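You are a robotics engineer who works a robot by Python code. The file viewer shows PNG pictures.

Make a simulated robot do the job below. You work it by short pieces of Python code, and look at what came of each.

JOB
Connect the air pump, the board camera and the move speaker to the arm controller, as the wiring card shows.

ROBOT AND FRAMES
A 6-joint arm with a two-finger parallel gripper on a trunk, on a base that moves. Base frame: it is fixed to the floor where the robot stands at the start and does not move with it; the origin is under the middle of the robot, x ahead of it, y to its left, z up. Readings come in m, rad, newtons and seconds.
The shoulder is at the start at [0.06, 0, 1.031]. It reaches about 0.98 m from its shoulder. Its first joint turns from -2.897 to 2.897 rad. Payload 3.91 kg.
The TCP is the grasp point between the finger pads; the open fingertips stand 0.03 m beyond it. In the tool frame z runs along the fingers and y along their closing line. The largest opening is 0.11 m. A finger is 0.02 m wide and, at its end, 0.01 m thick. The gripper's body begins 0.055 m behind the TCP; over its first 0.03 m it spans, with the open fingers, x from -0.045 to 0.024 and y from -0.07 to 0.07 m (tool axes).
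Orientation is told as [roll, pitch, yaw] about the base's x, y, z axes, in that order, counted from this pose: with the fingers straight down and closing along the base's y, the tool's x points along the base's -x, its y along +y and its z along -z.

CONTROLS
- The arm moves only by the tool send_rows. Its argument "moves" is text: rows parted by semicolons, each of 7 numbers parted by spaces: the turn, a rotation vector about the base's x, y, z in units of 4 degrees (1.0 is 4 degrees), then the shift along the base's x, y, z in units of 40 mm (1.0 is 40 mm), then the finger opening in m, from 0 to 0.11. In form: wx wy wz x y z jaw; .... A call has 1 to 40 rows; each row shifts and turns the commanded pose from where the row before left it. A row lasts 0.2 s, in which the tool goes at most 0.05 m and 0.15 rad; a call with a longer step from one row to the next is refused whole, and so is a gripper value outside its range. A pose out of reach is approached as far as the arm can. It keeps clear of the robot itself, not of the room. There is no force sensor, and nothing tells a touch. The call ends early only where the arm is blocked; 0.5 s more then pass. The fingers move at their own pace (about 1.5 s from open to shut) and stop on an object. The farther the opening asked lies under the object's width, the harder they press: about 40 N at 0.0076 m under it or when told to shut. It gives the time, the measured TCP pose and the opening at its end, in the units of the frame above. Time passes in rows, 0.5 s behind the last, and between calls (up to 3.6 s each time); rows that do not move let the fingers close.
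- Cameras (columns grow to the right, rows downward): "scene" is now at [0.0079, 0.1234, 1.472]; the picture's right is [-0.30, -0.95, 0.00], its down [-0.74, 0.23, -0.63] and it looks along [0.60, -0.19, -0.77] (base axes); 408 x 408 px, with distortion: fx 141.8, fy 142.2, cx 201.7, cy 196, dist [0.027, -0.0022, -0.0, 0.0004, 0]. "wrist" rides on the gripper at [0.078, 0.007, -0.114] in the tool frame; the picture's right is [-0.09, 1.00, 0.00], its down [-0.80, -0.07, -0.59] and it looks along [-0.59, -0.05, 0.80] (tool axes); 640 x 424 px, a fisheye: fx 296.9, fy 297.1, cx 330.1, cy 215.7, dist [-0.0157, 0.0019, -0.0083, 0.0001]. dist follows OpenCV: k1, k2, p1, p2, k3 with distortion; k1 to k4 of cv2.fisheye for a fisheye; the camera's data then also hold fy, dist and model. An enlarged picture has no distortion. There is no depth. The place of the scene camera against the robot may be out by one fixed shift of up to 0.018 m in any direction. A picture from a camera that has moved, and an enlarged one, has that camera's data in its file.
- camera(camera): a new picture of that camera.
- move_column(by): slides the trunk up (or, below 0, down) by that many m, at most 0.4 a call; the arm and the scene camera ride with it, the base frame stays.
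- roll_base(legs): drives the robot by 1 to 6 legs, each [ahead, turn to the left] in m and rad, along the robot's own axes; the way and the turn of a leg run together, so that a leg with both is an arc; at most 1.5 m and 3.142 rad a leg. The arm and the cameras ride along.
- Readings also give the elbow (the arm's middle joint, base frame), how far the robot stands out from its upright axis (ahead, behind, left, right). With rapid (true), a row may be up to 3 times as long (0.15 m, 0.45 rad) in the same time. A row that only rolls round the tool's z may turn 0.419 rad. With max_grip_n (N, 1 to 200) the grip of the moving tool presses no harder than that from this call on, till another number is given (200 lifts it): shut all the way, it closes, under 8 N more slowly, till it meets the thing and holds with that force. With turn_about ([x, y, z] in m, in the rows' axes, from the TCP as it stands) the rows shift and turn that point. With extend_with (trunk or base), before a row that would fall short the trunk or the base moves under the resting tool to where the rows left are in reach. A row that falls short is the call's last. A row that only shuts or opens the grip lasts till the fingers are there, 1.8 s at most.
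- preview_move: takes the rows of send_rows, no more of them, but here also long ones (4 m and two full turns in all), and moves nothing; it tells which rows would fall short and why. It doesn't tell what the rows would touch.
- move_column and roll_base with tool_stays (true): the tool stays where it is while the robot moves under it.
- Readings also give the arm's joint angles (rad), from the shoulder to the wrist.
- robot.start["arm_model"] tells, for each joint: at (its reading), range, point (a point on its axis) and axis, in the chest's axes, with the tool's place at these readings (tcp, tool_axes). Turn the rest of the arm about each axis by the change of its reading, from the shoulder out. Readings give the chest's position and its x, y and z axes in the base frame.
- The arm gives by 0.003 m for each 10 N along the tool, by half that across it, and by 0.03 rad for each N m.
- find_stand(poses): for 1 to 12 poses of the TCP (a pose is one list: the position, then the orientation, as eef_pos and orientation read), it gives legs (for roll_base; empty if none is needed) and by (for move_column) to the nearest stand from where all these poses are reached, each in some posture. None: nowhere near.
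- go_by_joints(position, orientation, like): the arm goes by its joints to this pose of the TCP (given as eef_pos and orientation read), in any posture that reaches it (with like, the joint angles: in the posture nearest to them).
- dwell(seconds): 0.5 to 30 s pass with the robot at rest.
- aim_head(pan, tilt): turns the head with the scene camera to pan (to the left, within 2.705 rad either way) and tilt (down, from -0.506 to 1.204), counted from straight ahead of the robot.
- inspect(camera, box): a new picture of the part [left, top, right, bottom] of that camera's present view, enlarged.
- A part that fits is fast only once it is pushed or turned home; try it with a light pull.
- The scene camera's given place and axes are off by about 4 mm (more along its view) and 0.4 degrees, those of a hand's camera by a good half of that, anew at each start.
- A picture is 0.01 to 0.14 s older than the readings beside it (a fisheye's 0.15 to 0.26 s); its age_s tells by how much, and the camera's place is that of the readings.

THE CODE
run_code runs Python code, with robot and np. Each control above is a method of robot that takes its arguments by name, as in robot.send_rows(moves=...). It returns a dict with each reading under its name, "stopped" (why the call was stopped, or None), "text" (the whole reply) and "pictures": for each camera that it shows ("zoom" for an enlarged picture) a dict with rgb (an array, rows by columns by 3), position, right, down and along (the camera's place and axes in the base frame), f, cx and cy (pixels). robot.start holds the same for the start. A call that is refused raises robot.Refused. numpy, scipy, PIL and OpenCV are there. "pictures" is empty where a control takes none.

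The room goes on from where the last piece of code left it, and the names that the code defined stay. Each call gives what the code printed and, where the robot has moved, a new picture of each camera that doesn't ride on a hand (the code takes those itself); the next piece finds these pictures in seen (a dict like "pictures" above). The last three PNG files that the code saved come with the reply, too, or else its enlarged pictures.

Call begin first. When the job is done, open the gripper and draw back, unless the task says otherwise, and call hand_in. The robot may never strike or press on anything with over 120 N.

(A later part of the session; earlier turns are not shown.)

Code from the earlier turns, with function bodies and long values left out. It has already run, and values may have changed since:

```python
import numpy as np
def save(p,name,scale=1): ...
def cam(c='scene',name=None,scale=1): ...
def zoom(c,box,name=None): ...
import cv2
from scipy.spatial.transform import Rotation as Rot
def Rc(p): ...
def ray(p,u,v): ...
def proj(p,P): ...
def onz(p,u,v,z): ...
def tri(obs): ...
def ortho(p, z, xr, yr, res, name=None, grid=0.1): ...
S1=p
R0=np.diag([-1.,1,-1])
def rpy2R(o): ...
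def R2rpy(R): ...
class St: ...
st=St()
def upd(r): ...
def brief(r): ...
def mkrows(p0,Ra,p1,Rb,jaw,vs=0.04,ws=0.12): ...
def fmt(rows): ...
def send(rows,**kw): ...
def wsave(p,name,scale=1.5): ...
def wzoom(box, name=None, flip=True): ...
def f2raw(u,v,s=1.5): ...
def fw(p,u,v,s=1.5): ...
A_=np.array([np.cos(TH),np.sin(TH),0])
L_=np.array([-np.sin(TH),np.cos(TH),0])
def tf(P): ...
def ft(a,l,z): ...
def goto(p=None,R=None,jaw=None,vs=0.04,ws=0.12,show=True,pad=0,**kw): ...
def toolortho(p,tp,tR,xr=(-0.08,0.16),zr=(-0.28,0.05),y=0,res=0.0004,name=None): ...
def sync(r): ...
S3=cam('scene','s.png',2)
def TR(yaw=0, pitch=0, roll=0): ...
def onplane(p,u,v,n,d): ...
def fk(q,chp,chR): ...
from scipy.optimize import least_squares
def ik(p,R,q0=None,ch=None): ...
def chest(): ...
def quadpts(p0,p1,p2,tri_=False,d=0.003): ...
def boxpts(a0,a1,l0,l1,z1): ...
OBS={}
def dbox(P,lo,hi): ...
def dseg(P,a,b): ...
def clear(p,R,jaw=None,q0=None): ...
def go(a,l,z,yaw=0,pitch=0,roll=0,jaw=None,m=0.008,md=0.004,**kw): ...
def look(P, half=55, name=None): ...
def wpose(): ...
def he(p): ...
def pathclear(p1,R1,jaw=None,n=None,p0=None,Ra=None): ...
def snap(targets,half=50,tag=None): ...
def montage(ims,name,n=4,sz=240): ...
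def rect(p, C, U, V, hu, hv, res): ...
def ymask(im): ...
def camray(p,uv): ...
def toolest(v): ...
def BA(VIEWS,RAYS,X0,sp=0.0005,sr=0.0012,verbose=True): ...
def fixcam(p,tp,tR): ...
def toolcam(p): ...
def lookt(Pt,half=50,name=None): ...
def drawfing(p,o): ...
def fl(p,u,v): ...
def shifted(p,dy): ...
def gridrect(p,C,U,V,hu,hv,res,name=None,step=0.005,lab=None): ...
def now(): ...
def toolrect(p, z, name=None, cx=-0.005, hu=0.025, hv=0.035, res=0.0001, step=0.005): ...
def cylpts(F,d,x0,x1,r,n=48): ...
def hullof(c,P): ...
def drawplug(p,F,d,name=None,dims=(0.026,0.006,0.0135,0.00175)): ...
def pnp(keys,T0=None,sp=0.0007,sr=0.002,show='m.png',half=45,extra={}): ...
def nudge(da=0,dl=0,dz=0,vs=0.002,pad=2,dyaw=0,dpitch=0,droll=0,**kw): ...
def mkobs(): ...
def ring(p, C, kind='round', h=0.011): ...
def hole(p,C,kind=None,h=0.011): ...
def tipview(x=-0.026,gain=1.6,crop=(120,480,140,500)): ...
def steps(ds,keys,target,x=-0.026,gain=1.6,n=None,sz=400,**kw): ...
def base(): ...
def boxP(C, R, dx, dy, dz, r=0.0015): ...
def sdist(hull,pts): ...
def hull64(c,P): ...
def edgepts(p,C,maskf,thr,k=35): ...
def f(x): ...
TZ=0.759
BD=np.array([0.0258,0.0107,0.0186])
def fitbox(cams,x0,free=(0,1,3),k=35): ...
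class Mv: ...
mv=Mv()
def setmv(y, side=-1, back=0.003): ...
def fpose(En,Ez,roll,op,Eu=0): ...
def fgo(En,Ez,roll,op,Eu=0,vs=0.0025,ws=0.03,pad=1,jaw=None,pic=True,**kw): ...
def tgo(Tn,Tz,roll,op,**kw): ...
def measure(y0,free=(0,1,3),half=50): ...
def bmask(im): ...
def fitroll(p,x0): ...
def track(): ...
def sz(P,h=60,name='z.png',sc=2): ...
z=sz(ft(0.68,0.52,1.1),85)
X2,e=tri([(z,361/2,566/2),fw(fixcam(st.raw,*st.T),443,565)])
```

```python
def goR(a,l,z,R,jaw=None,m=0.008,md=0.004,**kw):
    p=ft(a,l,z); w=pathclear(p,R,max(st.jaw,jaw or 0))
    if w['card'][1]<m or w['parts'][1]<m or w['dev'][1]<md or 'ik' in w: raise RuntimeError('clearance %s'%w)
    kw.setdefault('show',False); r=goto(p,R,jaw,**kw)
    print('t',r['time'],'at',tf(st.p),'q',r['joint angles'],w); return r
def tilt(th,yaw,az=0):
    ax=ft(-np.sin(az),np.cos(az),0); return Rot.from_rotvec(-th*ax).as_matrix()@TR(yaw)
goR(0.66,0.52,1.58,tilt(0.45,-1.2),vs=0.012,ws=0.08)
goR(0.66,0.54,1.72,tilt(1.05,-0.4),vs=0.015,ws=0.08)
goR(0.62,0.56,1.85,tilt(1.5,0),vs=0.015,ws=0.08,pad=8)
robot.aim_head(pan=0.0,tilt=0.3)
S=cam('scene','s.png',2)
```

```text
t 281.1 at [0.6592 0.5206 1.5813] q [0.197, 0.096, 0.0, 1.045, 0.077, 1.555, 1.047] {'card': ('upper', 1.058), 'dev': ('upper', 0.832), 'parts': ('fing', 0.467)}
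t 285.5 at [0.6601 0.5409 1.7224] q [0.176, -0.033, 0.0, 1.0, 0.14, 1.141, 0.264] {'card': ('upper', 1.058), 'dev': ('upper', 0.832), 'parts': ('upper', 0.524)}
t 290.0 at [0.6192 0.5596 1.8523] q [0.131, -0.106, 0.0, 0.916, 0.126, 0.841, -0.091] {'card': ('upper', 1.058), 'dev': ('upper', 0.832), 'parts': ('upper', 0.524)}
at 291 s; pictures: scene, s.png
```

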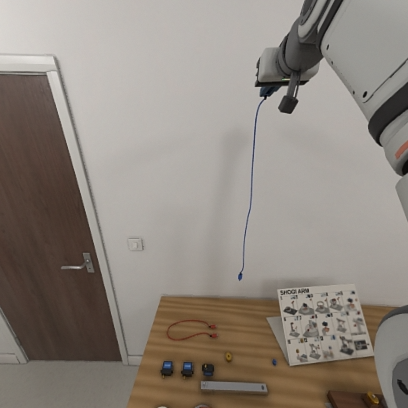

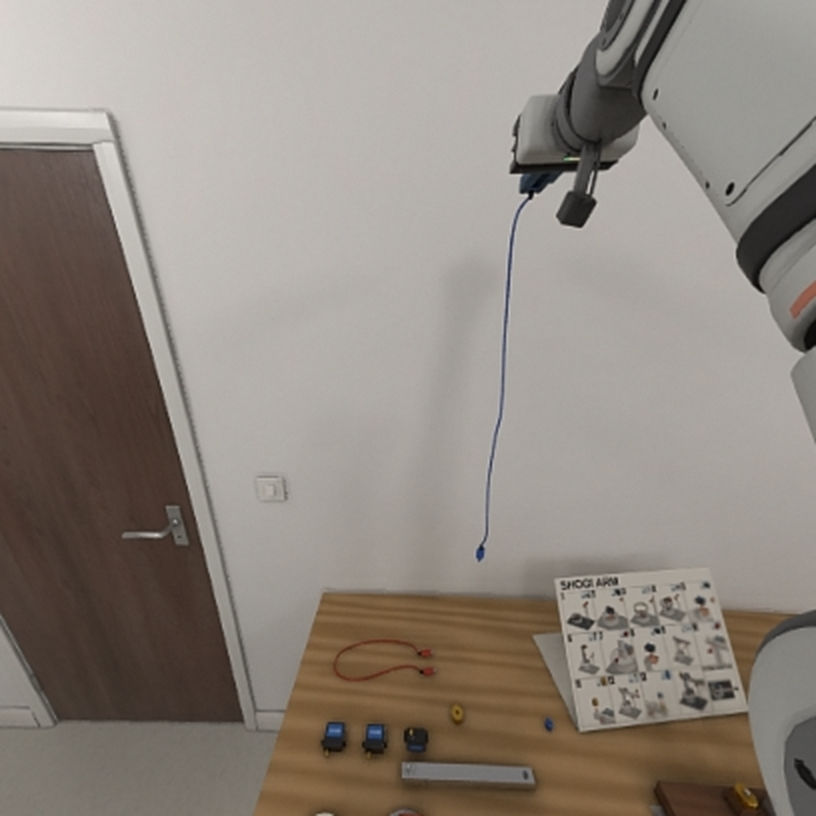

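```python
r=sync(robot.roll_base(legs=[[-0.22,0]])); print(r['stopped'],base())
a0,l0,h0=base()
r=sync(robot.roll_base(legs=[[0,-np.pi/2-h0],[1.0,0]])); print(r['stopped'],base())
a0,l0,h0=base()
r=sync(robot.roll_base(legs=[[(l0+0.67),0]])); print(r['stopped'],base())
a0,l0,h0=base(); hd=np.arctan2(-0.72-l0,0.03-a0); print(hd)
r=sync(robot.roll_base(legs=[[0,np.clip(hd,-0.5,-0.25)-h0]])); print(r['stopped'],base())
robot.aim_head(pan=0.0,tilt=0.8)
S=cam('scene','s.png',2)
```

```text
None (np.float64(-0.10092632503280671), np.float64(0.5786535465331326), 0.025999999999999995)
None (np.float64(-0.07512588601200008), np.float64(-0.4202393142614241), -1.5430000000000001)
None (np.float64(-0.07054358450896654), np.float64(-0.6693384963414448), -1.5350000000000001)
-0.4667436345309614
None (np.float64(-0.06871458852759026), np.float64(-0.6751655688225547), -0.45799999999999996)
at 326 s; pictures: scene, s.png
```

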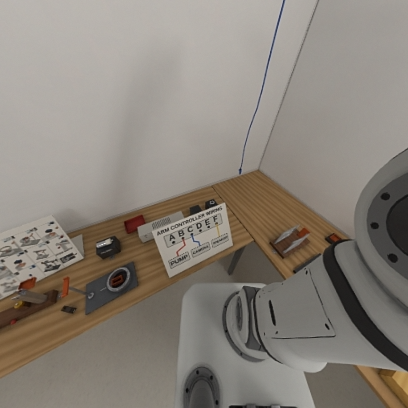

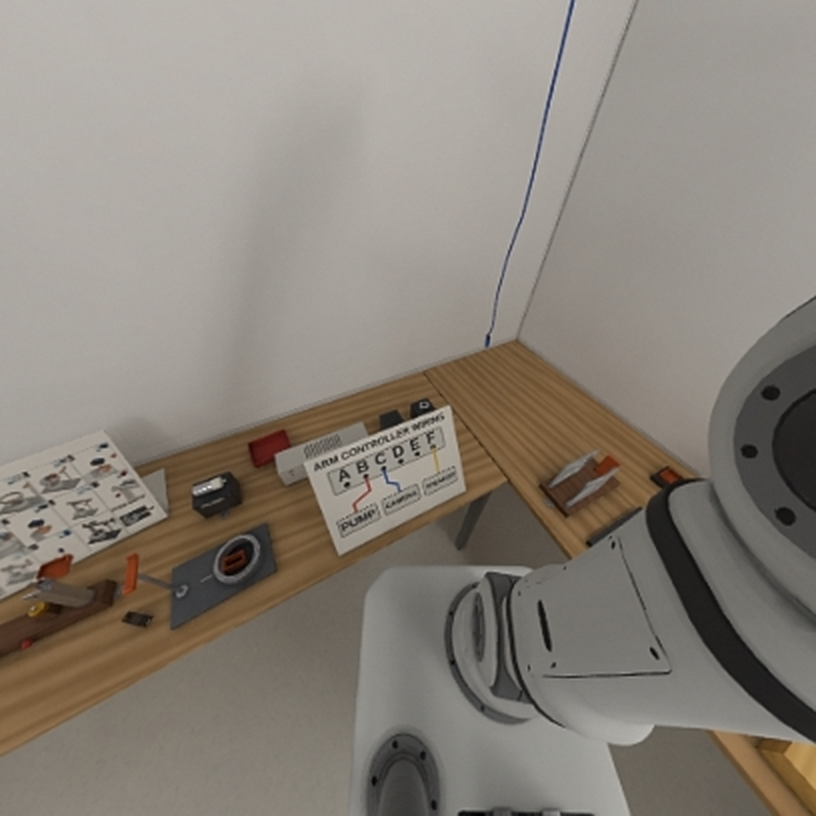

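```python
r=sync(robot.roll_base(legs=[[0.11,0]])); print(r['stopped'],base(),tf(st.p))
OBS['parts']=np.vstack([OBS['parts'],boxpts(0.09,0.22,-1.42,-1.12,0.95)[::5]])
AZ=-0.6
way=[((0.52,-1.05,1.80),tilt(1.2,AZ-0.3,AZ)),((0.53,-1.08,1.68),tilt(0.85,AZ-1.5,AZ)),((0.55,-1.10,1.60),tilt(0.65,AZ-2.75,AZ)),((0.55,-1.10,1.50),tilt(0.5,AZ-2.75,AZ))]
q=None
for P,R in way:
    o,q,e=clear(ft(*P),R,None,q); print(q.round(2),e,o)
for P,R in way[:3]: goR(*P,R,vs=0.015,ws=0.1)
goto(pad=10)
z=sz(ft(0.58,-1.12,1.05),80)
```

```text
None (np.float64(0.02756686523090134), np.float64(-0.7249901778240456), -0.45399999999999996) [ 0.4607 -0.9774  1.8527]
[ 0.14  0.28  0.    0.38 -0.    1.29  0.3 ] 2.6162363963997605e-16 {'card': ('upper', 0.338), 'dev': ('upper', 0.531), 'parts': ('upper', 0.377)}
[0.19 0.23 0.   0.7  0.04 1.36 1.46] 4.1193835474619775e-16 {'card': ('upper', 0.338), 'dev': ('upper', 0.531), 'parts': ('upper', 0.377)}
[0.2  0.3  0.   0.78 0.03 1.42 2.7 ] 2.3097330462297417e-16 {'card': ('upper', 0.338), 'dev': ('upper', 0.531), 'parts': ('upper', 0.377)}
[0.19 0.25 0.   1.1  0.02 1.29 2.7 ] 2.502916676086385e-16 {'card': ('upper', 0.338), 'dev': ('upper', 0.531), 'parts': ('upper', 0.377)}
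t 335.4 at [ 0.5202 -1.0521  1.7991] q [0.147, 0.258, 0.0, 0.417, -0.002, 1.264, 0.298] {'card': ('upper', 0.338), 'dev': ('upper', 0.531), 'parts': ('upper', 0.377)}
t 340.8 at [ 0.5289 -1.0819  1.6804] q [0.195, 0.229, 0.0, 0.709, 0.038, 1.354, 1.459] {'card': ('upper', 0.339), 'dev': ('upper', 0.531), 'parts': ('upper', 0.377)}
t 345.5 at [ 0.5499 -1.1018  1.5984] q [0.197, 0.295, 0.0, 0.784, 0.03, 1.417, 2.707] {'card': ('upper', 0.339), 'dev': ('upper', 0.532), 'parts': ('upper', 0.378)}
t 347.9 pos [0.2547, -1.2052, 1.5979] rpy [0.282, 0.59, 2.762] open 0.0096 q [0.197, 0.297, 0.0, 0.784, 0.028, 1.415, 2.705] stopped None
2.58 times; it has an f, cx and cy of its own (408, 408, 3) 366.1 97.6 231.5
at 348 s; pictures: scene, z.png
```

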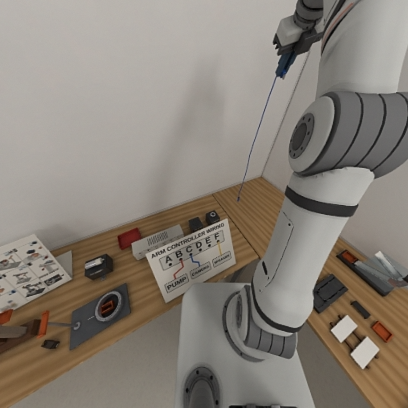

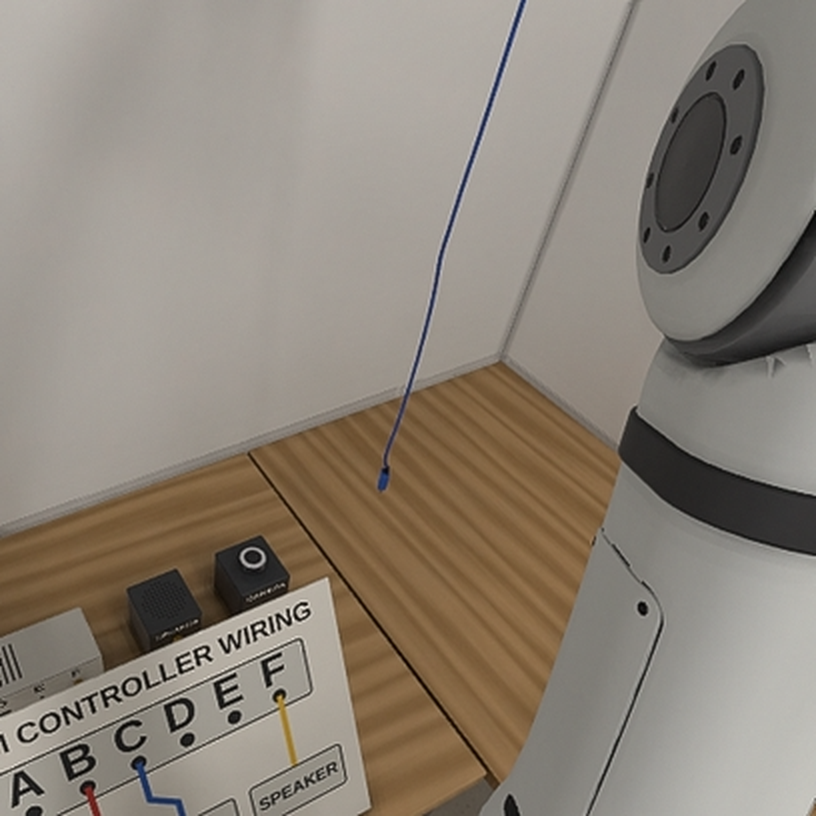

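```python
goR(0.585,-1.125,1.50,tilt(0.5,AZ-2.75,AZ),vs=0.012,pad=4)
z1=sz(ft(0.60,-1.18,0.82),40,'z1.png',1.5)
goR(0.50,-1.07,1.43,tilt(0.35,AZ-2.75,AZ),vs=0.012,pad=0)
goR(0.44,-1.03,1.35,tilt(0.15,AZ-2.75,AZ),vs=0.015,pad=2)
z2=sz(ft(0.55,-1.13,0.85),50,'z2.png',1.5)
```

```text
t 351.8 at [ 0.5852 -1.1262  1.4995] q [0.194, 0.386, 0.0, 0.901, 0.024, 1.356, 2.705] {'card': ('upper', 0.339), 'dev': ('upper', 0.531), 'parts': ('upper', 0.377)}
5.13 times; it has an f, cx and cy of its own (408, 408, 3) 727.1 -0.9 163.2
t 355.8 at [ 0.4992 -1.0701  1.4281] q [0.206, 0.124, 0.0, 1.426, 0.019, 1.243, 2.688] {'card': ('upper', 0.339), 'dev': ('upper', 0.531), 'parts': ('upper', 0.377)}
t 358.9 at [ 0.4406 -1.0326  1.3482] q [0.209, 0.042, 0.0, 1.712, 0.005, 1.239, 2.684] {'card': ('fing', 0.307), 'dev': ('fing', 0.47), 'parts': ('upper', 0.378)}
4.11 times; it has an f, cx and cy of its own (408, 408, 3) 582.3 40.5 151.3
at 359 s; pictures: scene, z1.png, z2.png
```

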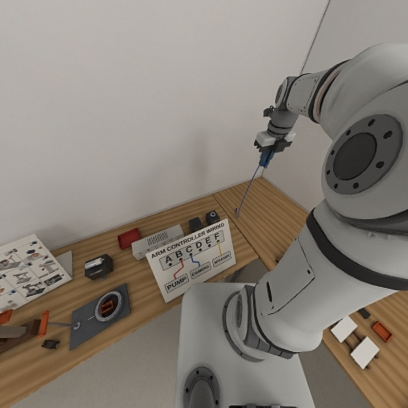

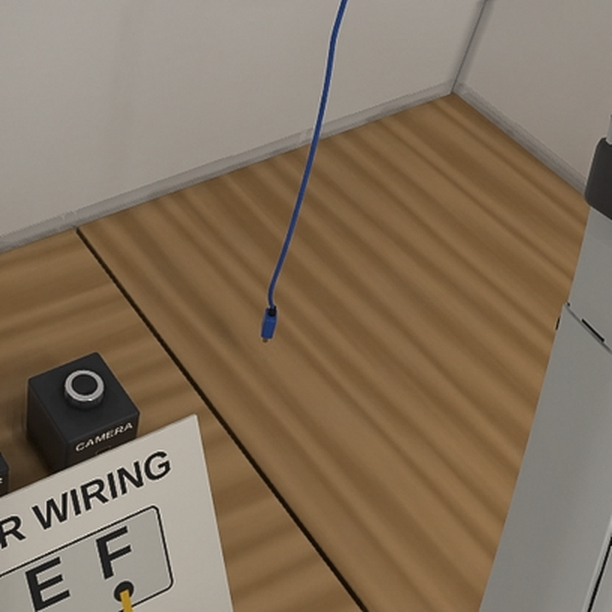

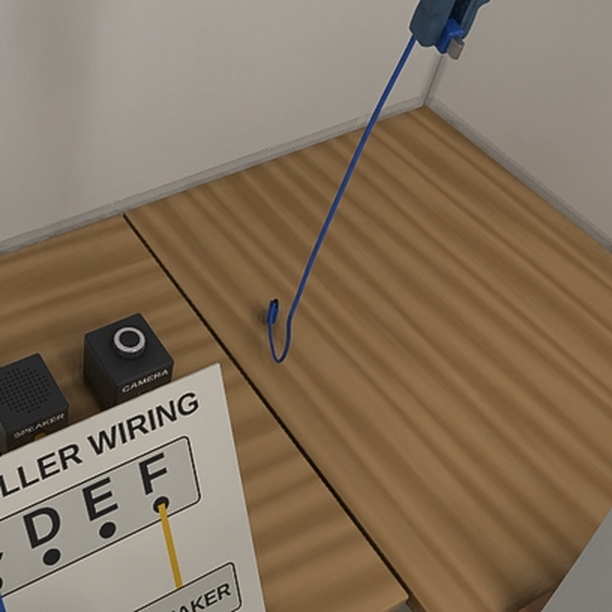

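```python
z2=sz(ft(0.57,-1.13,0.80),22,'z2.png',1.5)
now(); wsave(st.raw,'w.png')
Z=look(ft(0.57,-1.14,0.79),45,'z.png')
```

```text
9.33 times; it has an f, cx and cy of its own (408, 408, 3) 1322.8 -142.3 64.7
at 359 s; pictures: z2.png, w.png, z.png
```

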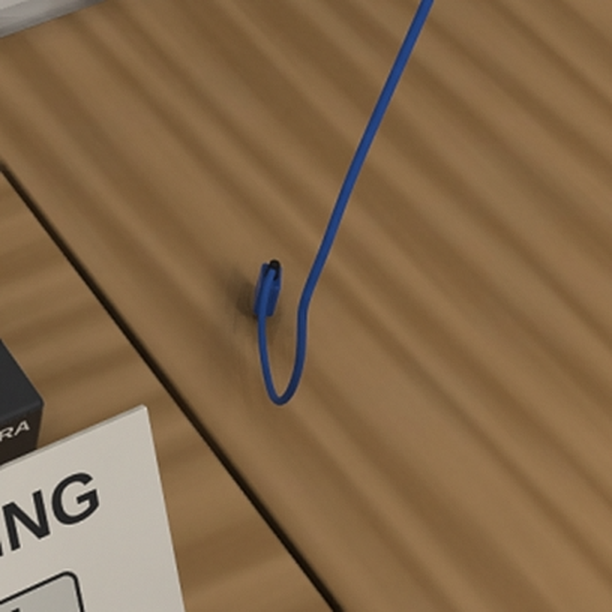

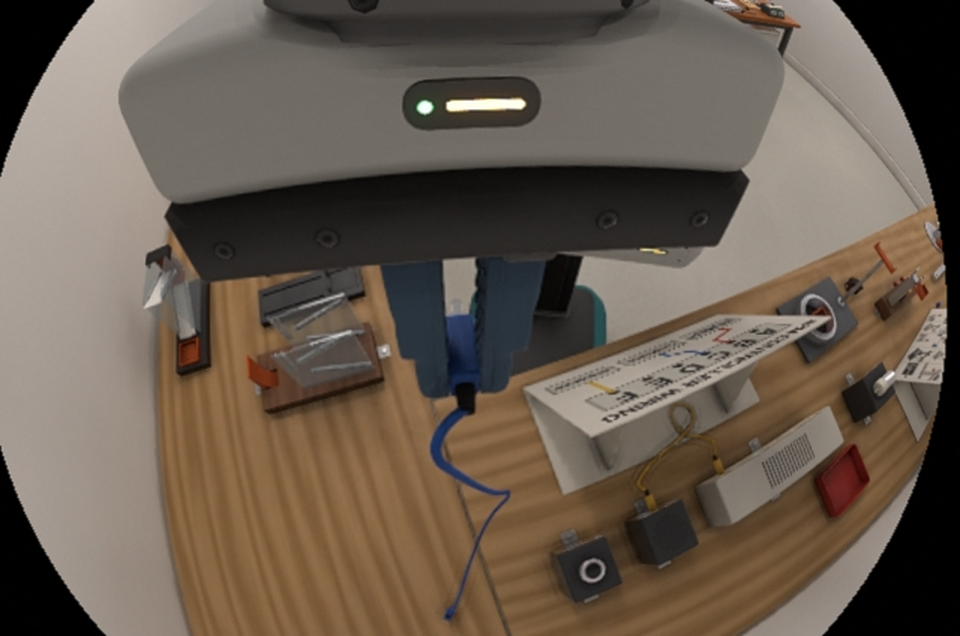

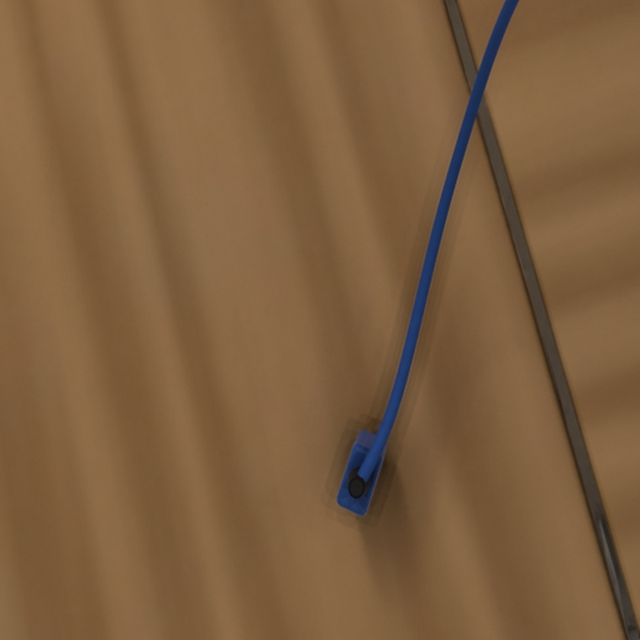

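```python
goR(0.38,-1.02,1.24,tilt(0.0,AZ-2.6,AZ),vs=0.015,pad=0)
goR(0.33,-1.07,1.13,TR(AZ-1.6),vs=0.015,ws=0.1,pad=2)
z1=sz(ft(0.50,-1.13,0.85),50,'z1.png',1.5)
goR(0.36,-1.16,1.03,TR(AZ-0.4),vs=0.015,ws=0.1,pad=0)
goR(0.46,-1.22,0.90,TR(AZ),vs=0.015,ws=0.1,pad=2)
z2=sz(ft(0.50,-1.13,0.85),50,'z2.png',1.5)
now(); wsave(st.raw,'w.png')
```

```text
t 361.4 at [ 0.3798 -1.0199  1.238 ] q [0.279, 0.047, 0.0, 2.004, -0.003, 1.087, 2.471] {'card': ('fing', 0.213), 'dev': ('fing', 0.388), 'parts': ('fing', 0.318)}
t 364.6 at [ 0.3289 -1.0709  1.1269] q [0.456, 0.199, 0.0, 2.157, 0.002, 0.784, 1.286] {'card': ('fing', 0.194), 'dev': ('fing', 0.337), 'parts': ('fing', 0.19)}
4.11 times; it has an f, cx and cy of its own (408, 408, 3) 582.7 24.2 130.7
t 367.5 at [ 0.3581 -1.1613  1.0289] q [0.522, 0.548, 0.0, 1.941, 0.002, 0.649, 0.026] {'card': ('body', 0.198), 'dev': ('body', 0.299), 'parts': ('fing', 0.138)}
t 370.4 at [ 0.4597 -1.2203  0.8994] q [0.436, 0.97, 0.0, 1.529, 0.0, 0.644, -0.293] {'card': ('body', 0.198), 'dev': ('body', 0.213), 'parts': ('fing', 0.138)}
4.11 times; it has an f, cx and cy of its own (408, 408, 3) 582.7 24.2 130.7
at 370 s; pictures: scene, z1.png, z2.png, w.png
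```

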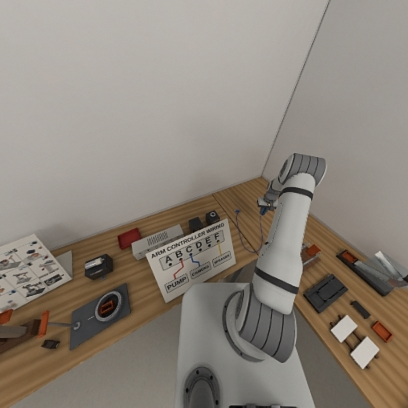

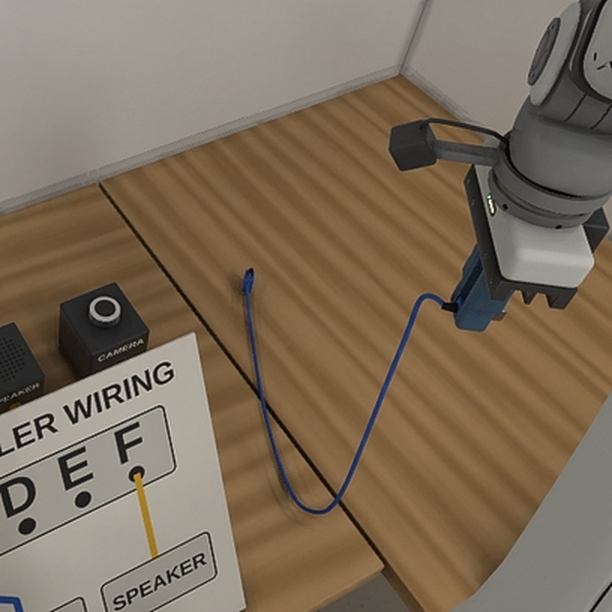

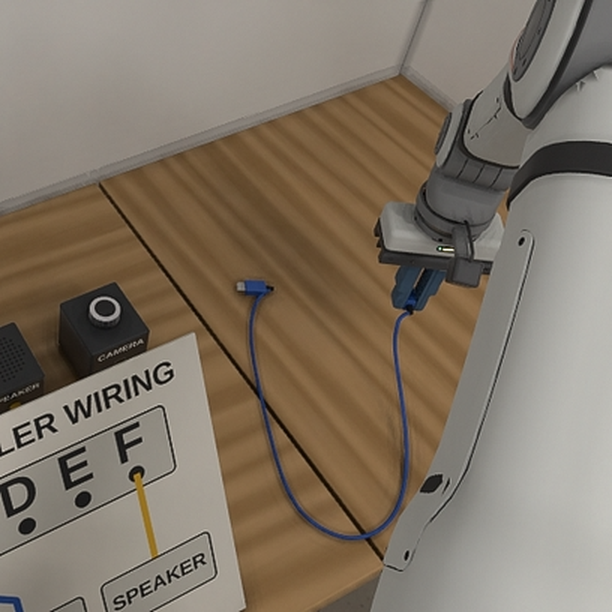

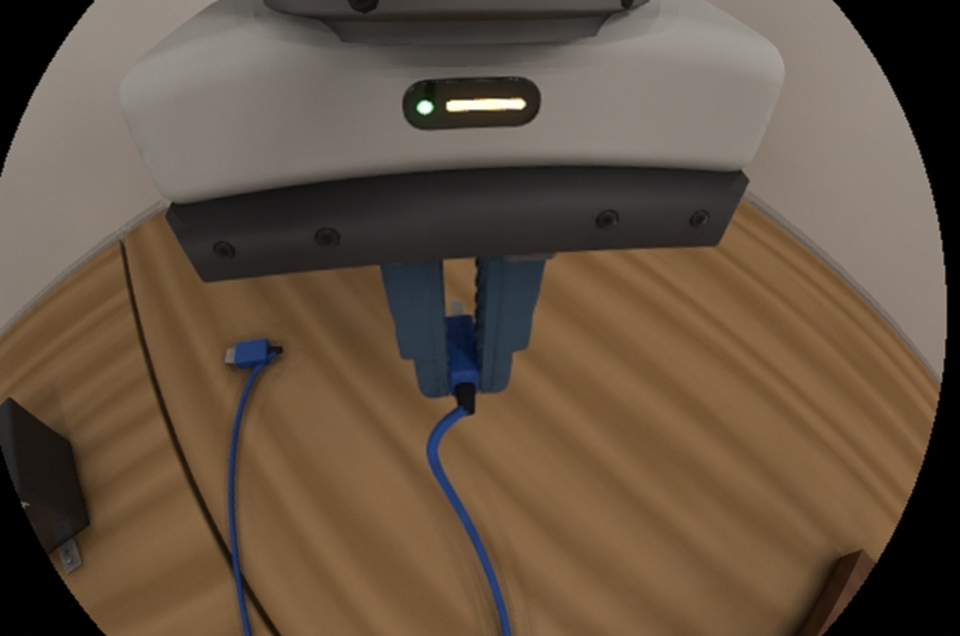

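```python
V=fixcam(st.raw,*st.T); P2=onz(*fw(V,252,353),0.765); print(tf(P2))
Z=look(P2,35,'z.png')
gridrect(fixcam(Z,*st.T),P2,-L_,A_,0.035,0.035,0.00012,'g.png');
```

```text
[ 0.6076 -1.147   0.765 ]
at 370 s; pictures: z.png, g.png
```

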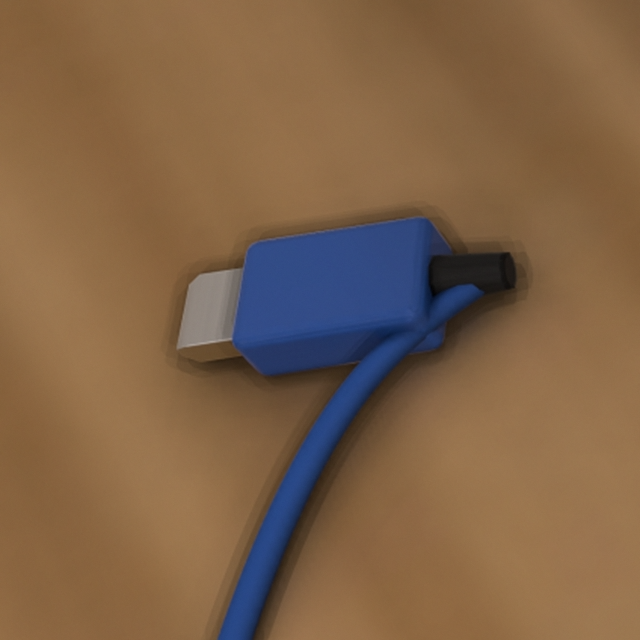

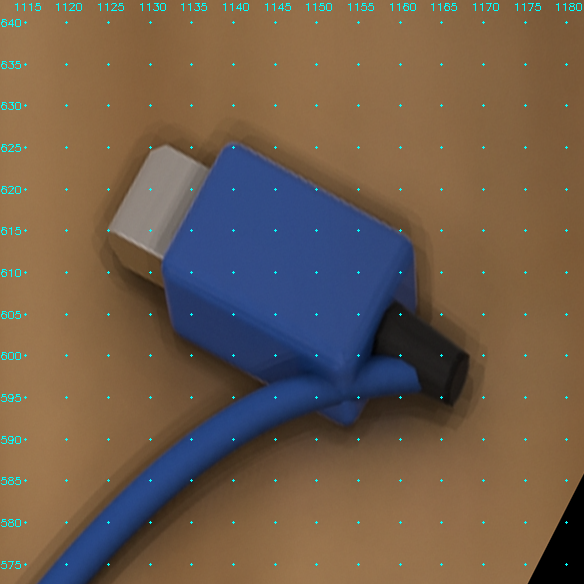

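```python
r=sync(robot.move_column(by=-0.05,tool_stays=True))
go(0.515,-1.255,0.83,AZ,vs=0.015,pad=2); T_=now(); off=tf(T_[0]-st.cp); print('off',off)
go(0.515,-1.255,0.7965-off[2],AZ,vs=0.006,pad=3); T_=now(); print(tf(T_[0]))
ims=[lookt([-0.003,0,0.024],50)['rgb'][::-1,::-1]]
goto(jaw=0.032,pad=3); ims.append(lookt([-0.003,0,0.024],50)['rgb'][::-1,::-1])
go(0.515,-1.255,0.84,AZ,vs=0.012,pad=2); ims.append(lookt([-0.003,0,0.07],50)['rgb'][::-1,::-1])
montage(ims,'m.png',3,480); now(); wsave(st.raw,'w.png')
```

```text
t 373.8 at [ 0.5152 -1.2561  0.8299] rpy [ 0.001 -0.006 -0.6  ] open 0.0098 {'card': ('upper', 0.224), 'dev': ('body', 0.207), 'parts': ('cam', 0.17)}
off [ 0.0004 -0.0007  0.0003]
t 375.6 at [ 0.5161 -1.2564  0.7959] rpy [ 0.001 -0.004 -0.6  ] open 0.0098 {'card': ('upper', 0.208), 'dev': ('body', 0.211), 'parts': ('cam', 0.203)}
[ 0.5164 -1.256   0.7959]
t 377.0 pos [0.1826, -1.3461, 0.7956] rpy [0.001, -0.004, -0.855] open 0.0316 q [0.407, 1.199, 0.0, 1.196, 0.005, 0.745, -0.264] stopped None
t 378.4 at [ 0.5162 -1.2566  0.8379] rpy [ 0.001 -0.004 -0.6  ] open 0.0316 {'card': ('upper', 0.208), 'dev': ('body', 0.211), 'parts': ('cam', 0.203)}
at 378 s; pictures: scene, m.png, w.png
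```

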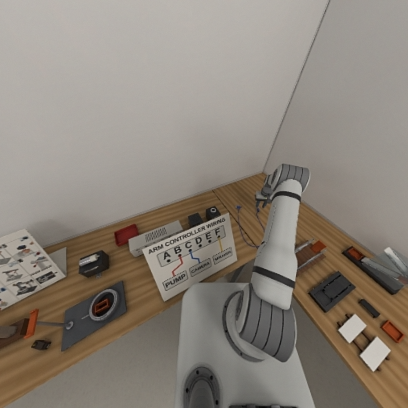

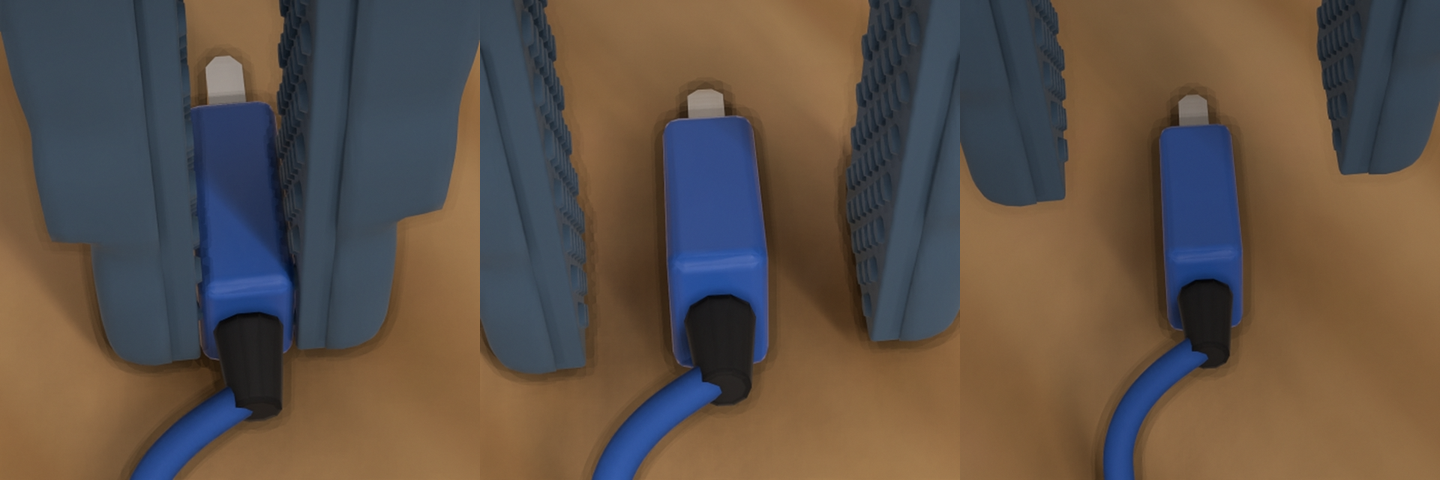

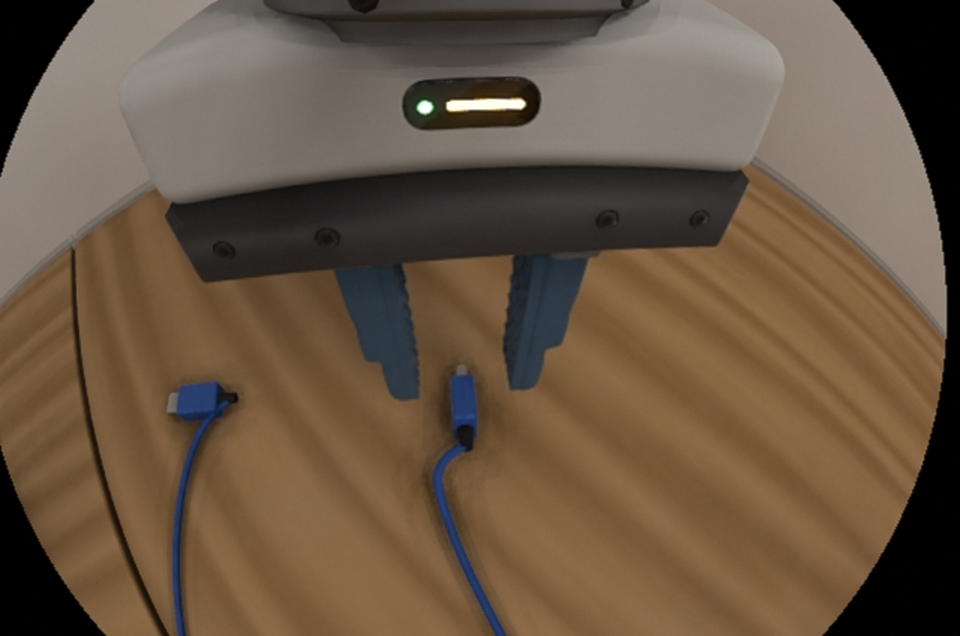

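```python
C0=ft(0.519,-1.258,0.77)
cams=[fixcam(look(C0,55),*now())]
go(0.515,-1.255,0.85,AZ+1.4,jaw=0.09,pad=3); cams.append(fixcam(look(C0,60),*now()))
go(0.515,-1.255,0.85,AZ,pad=0); go(0.515,-1.255,0.85,AZ-1.4,pad=3); cams.append(fixcam(look(C0,60),*now()))
y,ims=fitbox(cams,[0.519,-1.258,0.77,AZ,0.2,0],free=(0,1,2,3,4,5)); montage(ims,'m.png',3,500)
```

```text
t 381.4 at [ 0.5152 -1.2569  0.8487] rpy [ 0.005 -0.001  0.804] open 0.0897 {'card': ('upper', 0.228), 'dev': ('body', 0.213), 'parts': ('cam', 0.191)}
t 384.2 at [ 0.5153 -1.2564  0.8485] rpy [ 0.005 -0.002 -0.604] open 0.0897 {'card': ('upper', 0.232), 'dev': ('body', 0.214), 'parts': ('cam', 0.192)}
t 387.2 at [ 0.5153 -1.2564  0.8484] rpy [-0.001  0.001 -2.   ] open 0.0897 {'card': ('upper', 0.233), 'dev': ('cam', 0.211), 'parts': ('cam', 0.207)}
box [ 0.5188 -1.2577  0.7695 -0.6285  0.2709  0.0154] res 0.72
at 387 s; pictures: scene, m.png
```

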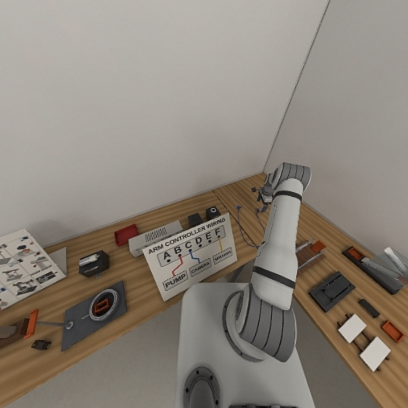

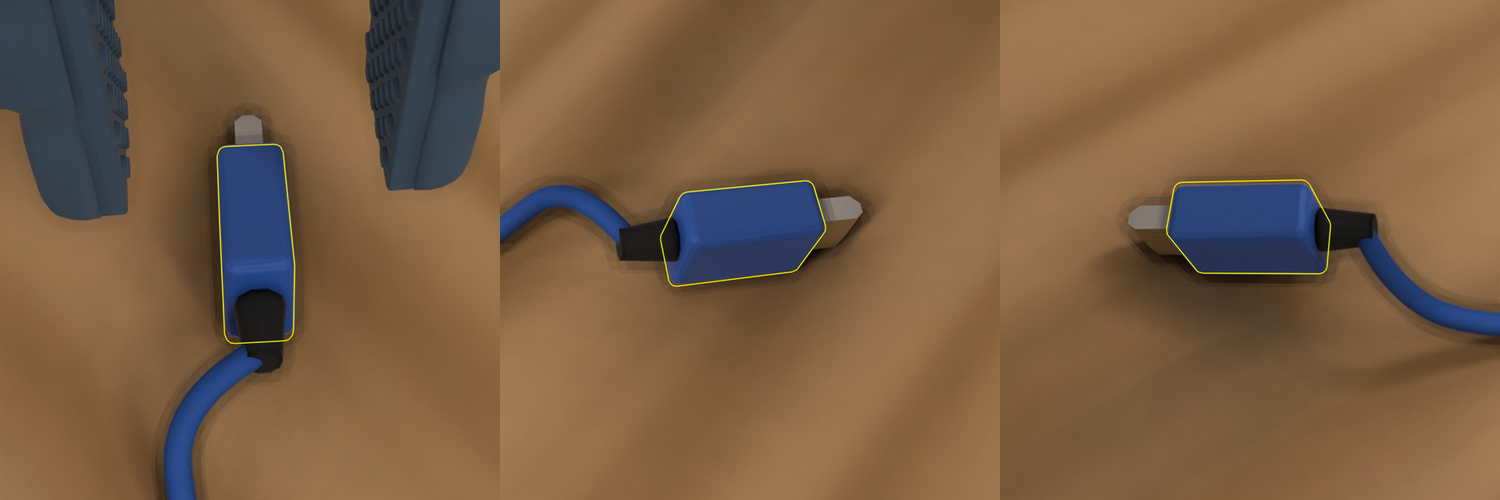

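```python
TZ=0.758; y1=y.copy()
Rg=TR(y[3],y[4]); Cg=ft(*y[:3])
def tcp_for(C,R,ct): return C-R@np.array(ct)
go(0.515,-1.255,0.85,y[3],jaw=0.026,pad=0)
pg=tcp_for(Cg,Rg,[-0.003,0,0.0358+0.02]); goR(*tf(pg),Rg,vs=0.015,ws=0.06,pad=3)
def intool(x0=(-0.003,0,0.0358),rpy=(0,0,0),free=(0,1,2,3,4,5),p=None,k=35):
    # fit the plug body in the tool frame; rpy about plug axes from "on edge, along -x"
    p=p or lookt(list(x0),50); c=toolcam(p); e=edgepts(c,np.array(x0),bmask,0.08,k); free=list(free); sc=np.array([0.001 if i<3 else 0.05 for i in free])
    v0=np.r_[x0,rpy]
    def mk(x): v=v0.copy(); v[free]+=x*sc; return v
    def pts(v): return boxP(v[:3],R0@Rot.from_euler('xyz',v[3:]).as_matrix(),*BD)
    f=lambda x:sdist(hull64(c,pts(mk(x))),e)+0.5
    s=least_squares(f,np.zeros(len(free)),loss='soft_l1'); s=least_squares(f,s.x,loss='cauchy'); v=mk(s.x)
    im=p['rgb'].copy(); cv2.polylines(im,[np.int32(hull64(c,pts(v))*16)],True,(255,255,0),1,cv2.LINE_AA,4)
    print('   in tool mm',v[:3]*1000,'rpy',v[3:],'res %.2f'%np.median(np.abs(s.fun))); return v,im[::-1,::-1]
v,im=intool((-0.003,0,0.0558),free=(0,1,2,5)); T_=now(); print(tf(T_[0]-st.cp))
d=st.cR@(v[:3]-np.array([-0.003,0,0.0358])); goto(st.cp+d,vs=0.006,pad=3)
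v2,im2=intool(free=(0,1,2,5)); montage([im,im2],'m.png',2,560)
```

```text
t 390.1 at [ 0.5153 -1.2555  0.8478] rpy [ 0.     0.001 -0.629] open 0.0258 {'card': ('upper', 0.233), 'dev': ('cam', 0.211), 'parts': ('cam', 0.208)}
t 391.8 at [ 0.5294 -1.2643  0.8224] q [0.382, 1.368, 0.0, 0.747, -0.061, 1.293, -0.183] {'card': ('upper', 0.163), 'dev': ('body', 0.215), 'parts': ('cam', 0.208)}
   in tool mm [-0.5628  1.105  54.3548] rpy [ 0.      0.     -0.0013] res 0.34
[ 0.0008 -0.0001 -0.0017]
t 393.3 pos [0.1896, -1.3531, 0.8054] rpy [-0.003, 0.271, -0.885] open 0.0258 q [0.382, 1.374, 0.0, 0.785, -0.061, 1.246, -0.182] stopped None
   in tool mm [-4.0282 -0.6728 37.9539] rpy [0.     0.     0.0017] res 0.46
at 393 s; pictures: scene, m.png
```

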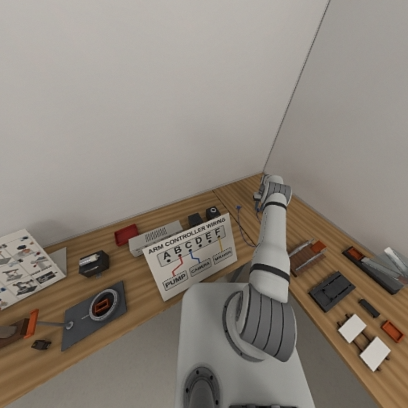

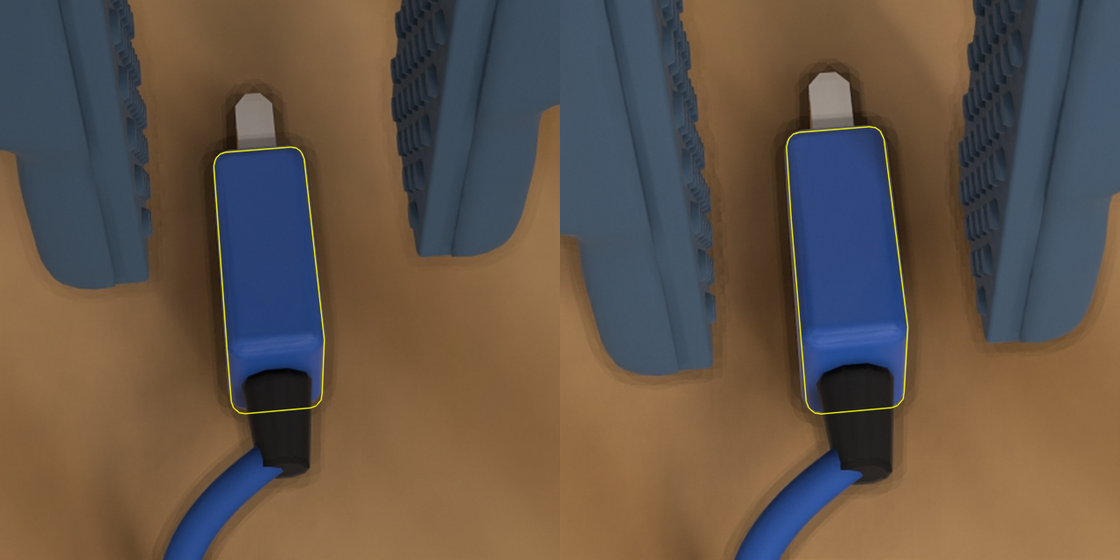

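```python
goto(st.cp+st.cR@np.array([0,-0.0004,0.001]),pad=1)
goto(jaw=0.0,max_grip_n=15); goto(pad=3)
v3,im=intool((-0.003,0,0.0355),free=(0,1,5))
go(0.517,-1.257,0.815,y[3],vs=0.004,ws=0.04,pad=3)
v4,im2=intool((-0.003,0,0.0355),free=(0,1,4,5)); montage([im,im2],'m.png',2,560)
T_=now(); print(tf(T_[0]-st.cp))
for rl in (0.25,0.5,0.76): 
    o,q,e=clear(ft(0.50,-1.28,0.79),TR(y[3],0,rl)); print(q.round(2),o)
```

```text
t 393.8 pos [0.1895, -1.352, 0.8045] rpy [-0.003, 0.271, -0.885] open 0.0258 q [0.384, 1.372, 0.0, 0.792, -0.061, 1.243, -0.182] stopped None
t 395.4 pos [0.189, -1.3523, 0.8047] rpy [-0.003, 0.271, -0.885] open 0.01 q [0.384, 1.374, 0.0, 0.787, -0.063, 1.244, -0.182] stopped None
t 396.3 pos [0.189, -1.3523, 0.8047] rpy [-0.003, 0.271, -0.885] open 0.01 q [0.384, 1.374, 0.0, 0.787, -0.063, 1.244, -0.182] stopped None
   in tool mm [-3.8567 -0.1954 35.5   ] rpy [ 0.     0.    -0.009] res 0.82
t 398.4 at [ 0.5176 -1.2555  0.8151] rpy [ 0.005  0.001 -0.627] open 0.01 {'card': ('upper', 0.162), 'dev': ('body', 0.213), 'parts': ('cam', 0.207)}
   in tool mm [-5.7143 -0.246  35.5   ] rpy [ 0.      0.4798 -0.001 ] res 0.61
[ 0.      0.0007 -0.0004]
[ 0.52  1.28  0.    1.04  0.3   0.93 -0.54] {'card': ('upper', 0.215), 'dev': ('body', 0.253), 'parts': ('cam', 0.171)}
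[ 0.58  1.37  0.    0.9   0.51  1.14 -0.68] {'card': ('upper', 0.215), 'dev': ('body', 0.271), 'parts': ('cam', 0.154)}
[ 0.63  1.51  0.    0.67  0.68  1.4  -0.74] {'card': ('upper', 0.21), 'dev': ('fing', 0.286), 'parts': ('upper', 0.121)}
at 398 s; pictures: scene, m.png
```

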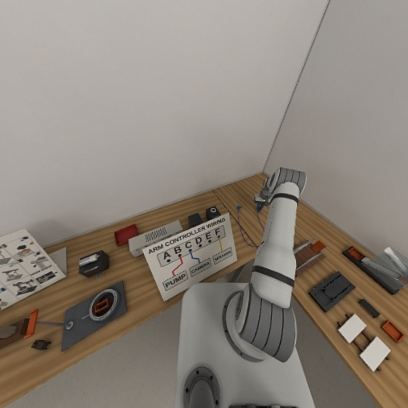

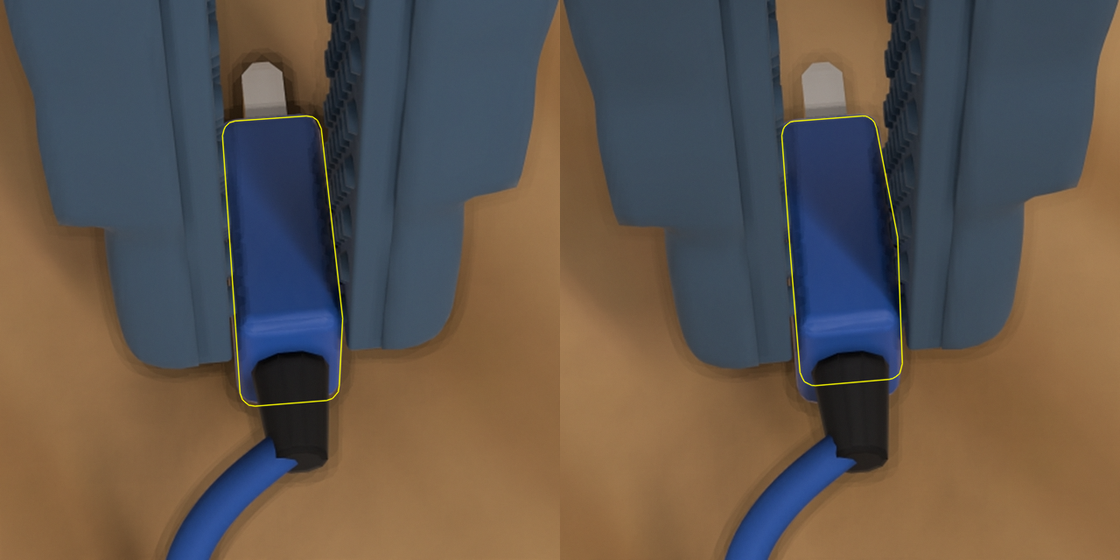

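```python
mv.psi=y[3]; mv.side=-1; mv.u=ft(np.cos(y[3]),np.sin(y[3]),0); mv.n=-ft(-np.sin(y[3]),np.cos(y[3]),0)
mv.O=ft(0.517,-1.257,TZ)+0.00535*mv.n; mv.off=ft(0.0004,0.0,-0.0006); mv.ims=[]
tgo(1.7,24,-0.76,10.7,jaw=0.0,vs=0.006,ws=0.06,pad=3)
offs=[]
T_=now(); offs.append(tf(T_[0]-st.cp)); print(offs[-1])
tgo(1.7,19.5,-0.76,10.7,jaw=0.0,pad=3)
T_=now(); offs.append(tf(T_[0]-st.cp)); print(offs[-1])
montage(mv.ims,'m.png',2,560)
```

```text
t 401.7 E [ 9.968  16.5856  0.2328] open 0.01 rpy [ 0.76  -0.003 -0.625]
[ 0.0002 -0.0006 -0.0007]
t 402.8 E [ 9.887  12.5503  0.8501] open 0.01 rpy [ 0.758 -0.004 -0.623]
[ 0.0009 -0.001  -0.0004]
at 403 s; pictures: scene, m.png
```

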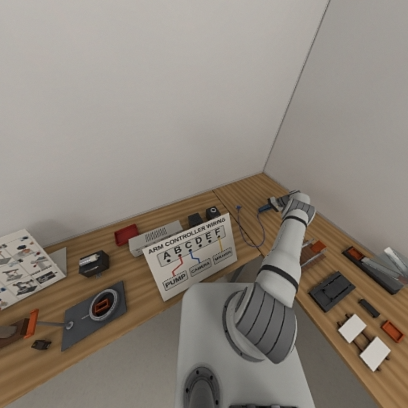

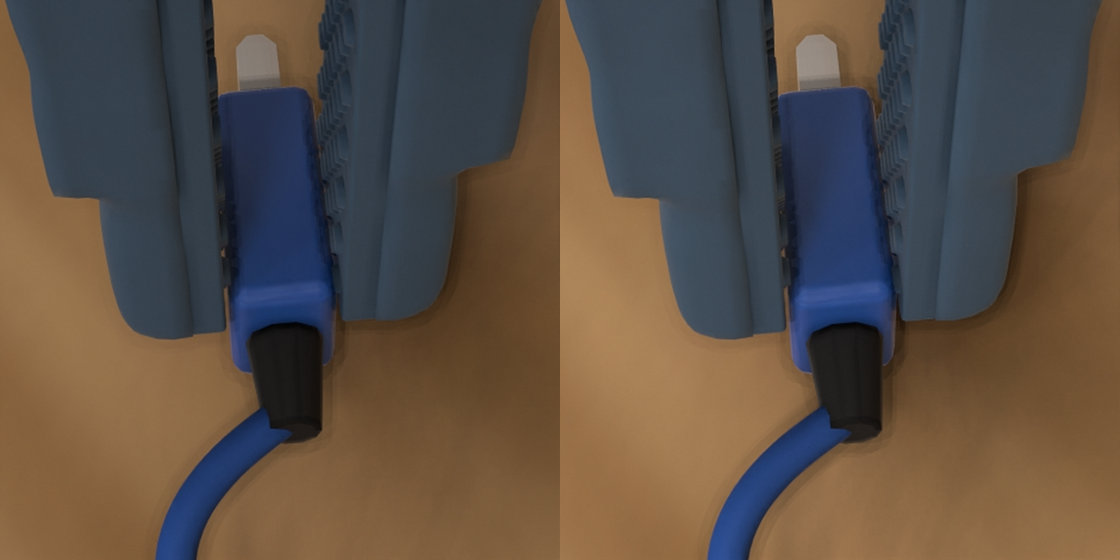

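```python
mv.ims=[]
tgo(1.7,17.0,-0.76,10.7,jaw=0.0,pad=2)
tgo(2.2,17.0,-0.70,14.5,pad=3)
tgo(4.5,16.5,-0.5,14.5,pad=1)
montage(mv.ims,'m.png',3,500)
```

```text
t 403.5 E [9.2052 9.1503 1.2803] open 0.01 rpy [ 0.758 -0.004 -0.623]
t 404.6 E [14.0251  8.2039  0.5642] open 0.0142 rpy [ 0.706 -0.004 -0.623]
t 406.8 E [16.3256 10.7171  0.3533] open 0.0142 rpy [ 0.503  0.002 -0.624]
at 407 s; pictures: scene, m.png
```

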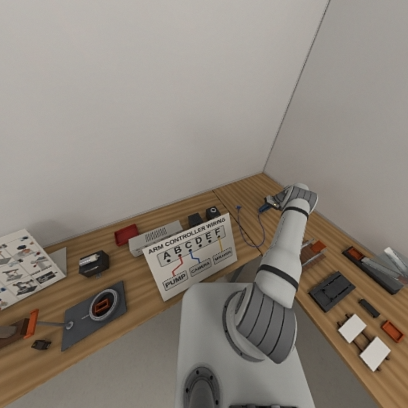

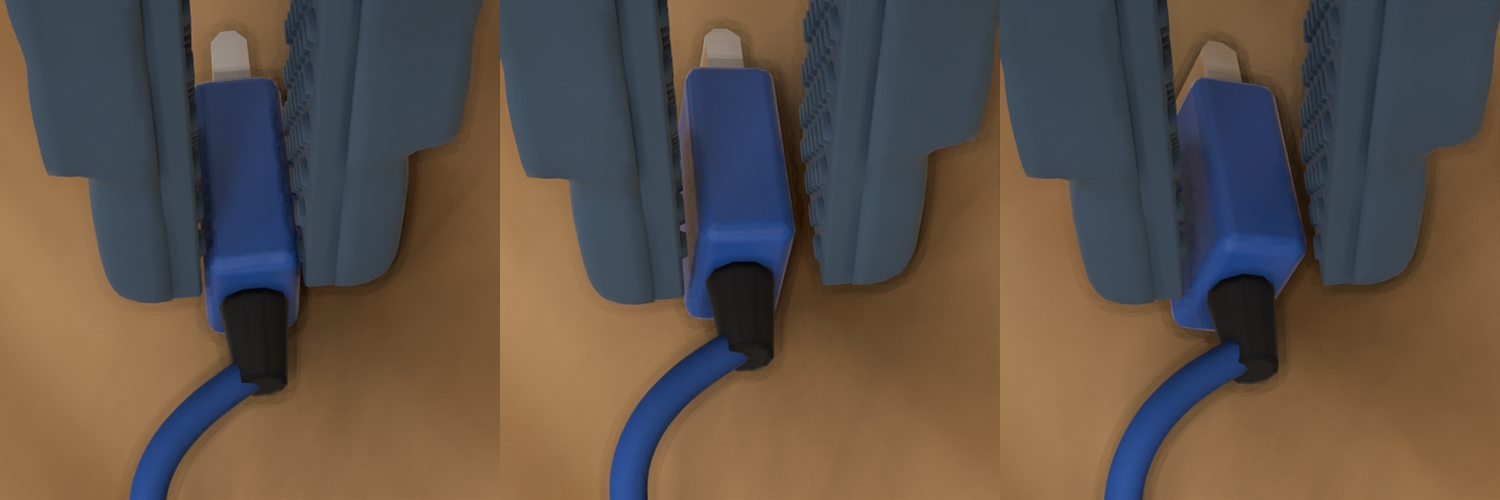

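```python
mv.ims=[]
tgo(6,16,-0.35,19,pad=2)
tgo(8.5,15,-0.15,24,pad=2)
tgo(11,13.5,0.0,24,pad=1)
tgo(13.5,11.6,0.05,24,pad=1)
montage(mv.ims,'m.png',4,400)
```

```text
t 408.5 E [23.6094 10.11    0.935 ] open 0.0191 rpy [ 0.353 -0.003 -0.627]
t 410.6 E [30.2876 11.0108  0.9438] open 0.0242 rpy [ 0.154 -0.001 -0.627]
t 412.1 E [34.1479 13.5879  0.3291] open 0.0242 rpy [ 0.001 -0.001 -0.629]
t 413.0 E [37.2915 13.1051  1.2418] open 0.0243 rpy [-0.047 -0.002 -0.628]
at 413 s; pictures: scene, m.png
```

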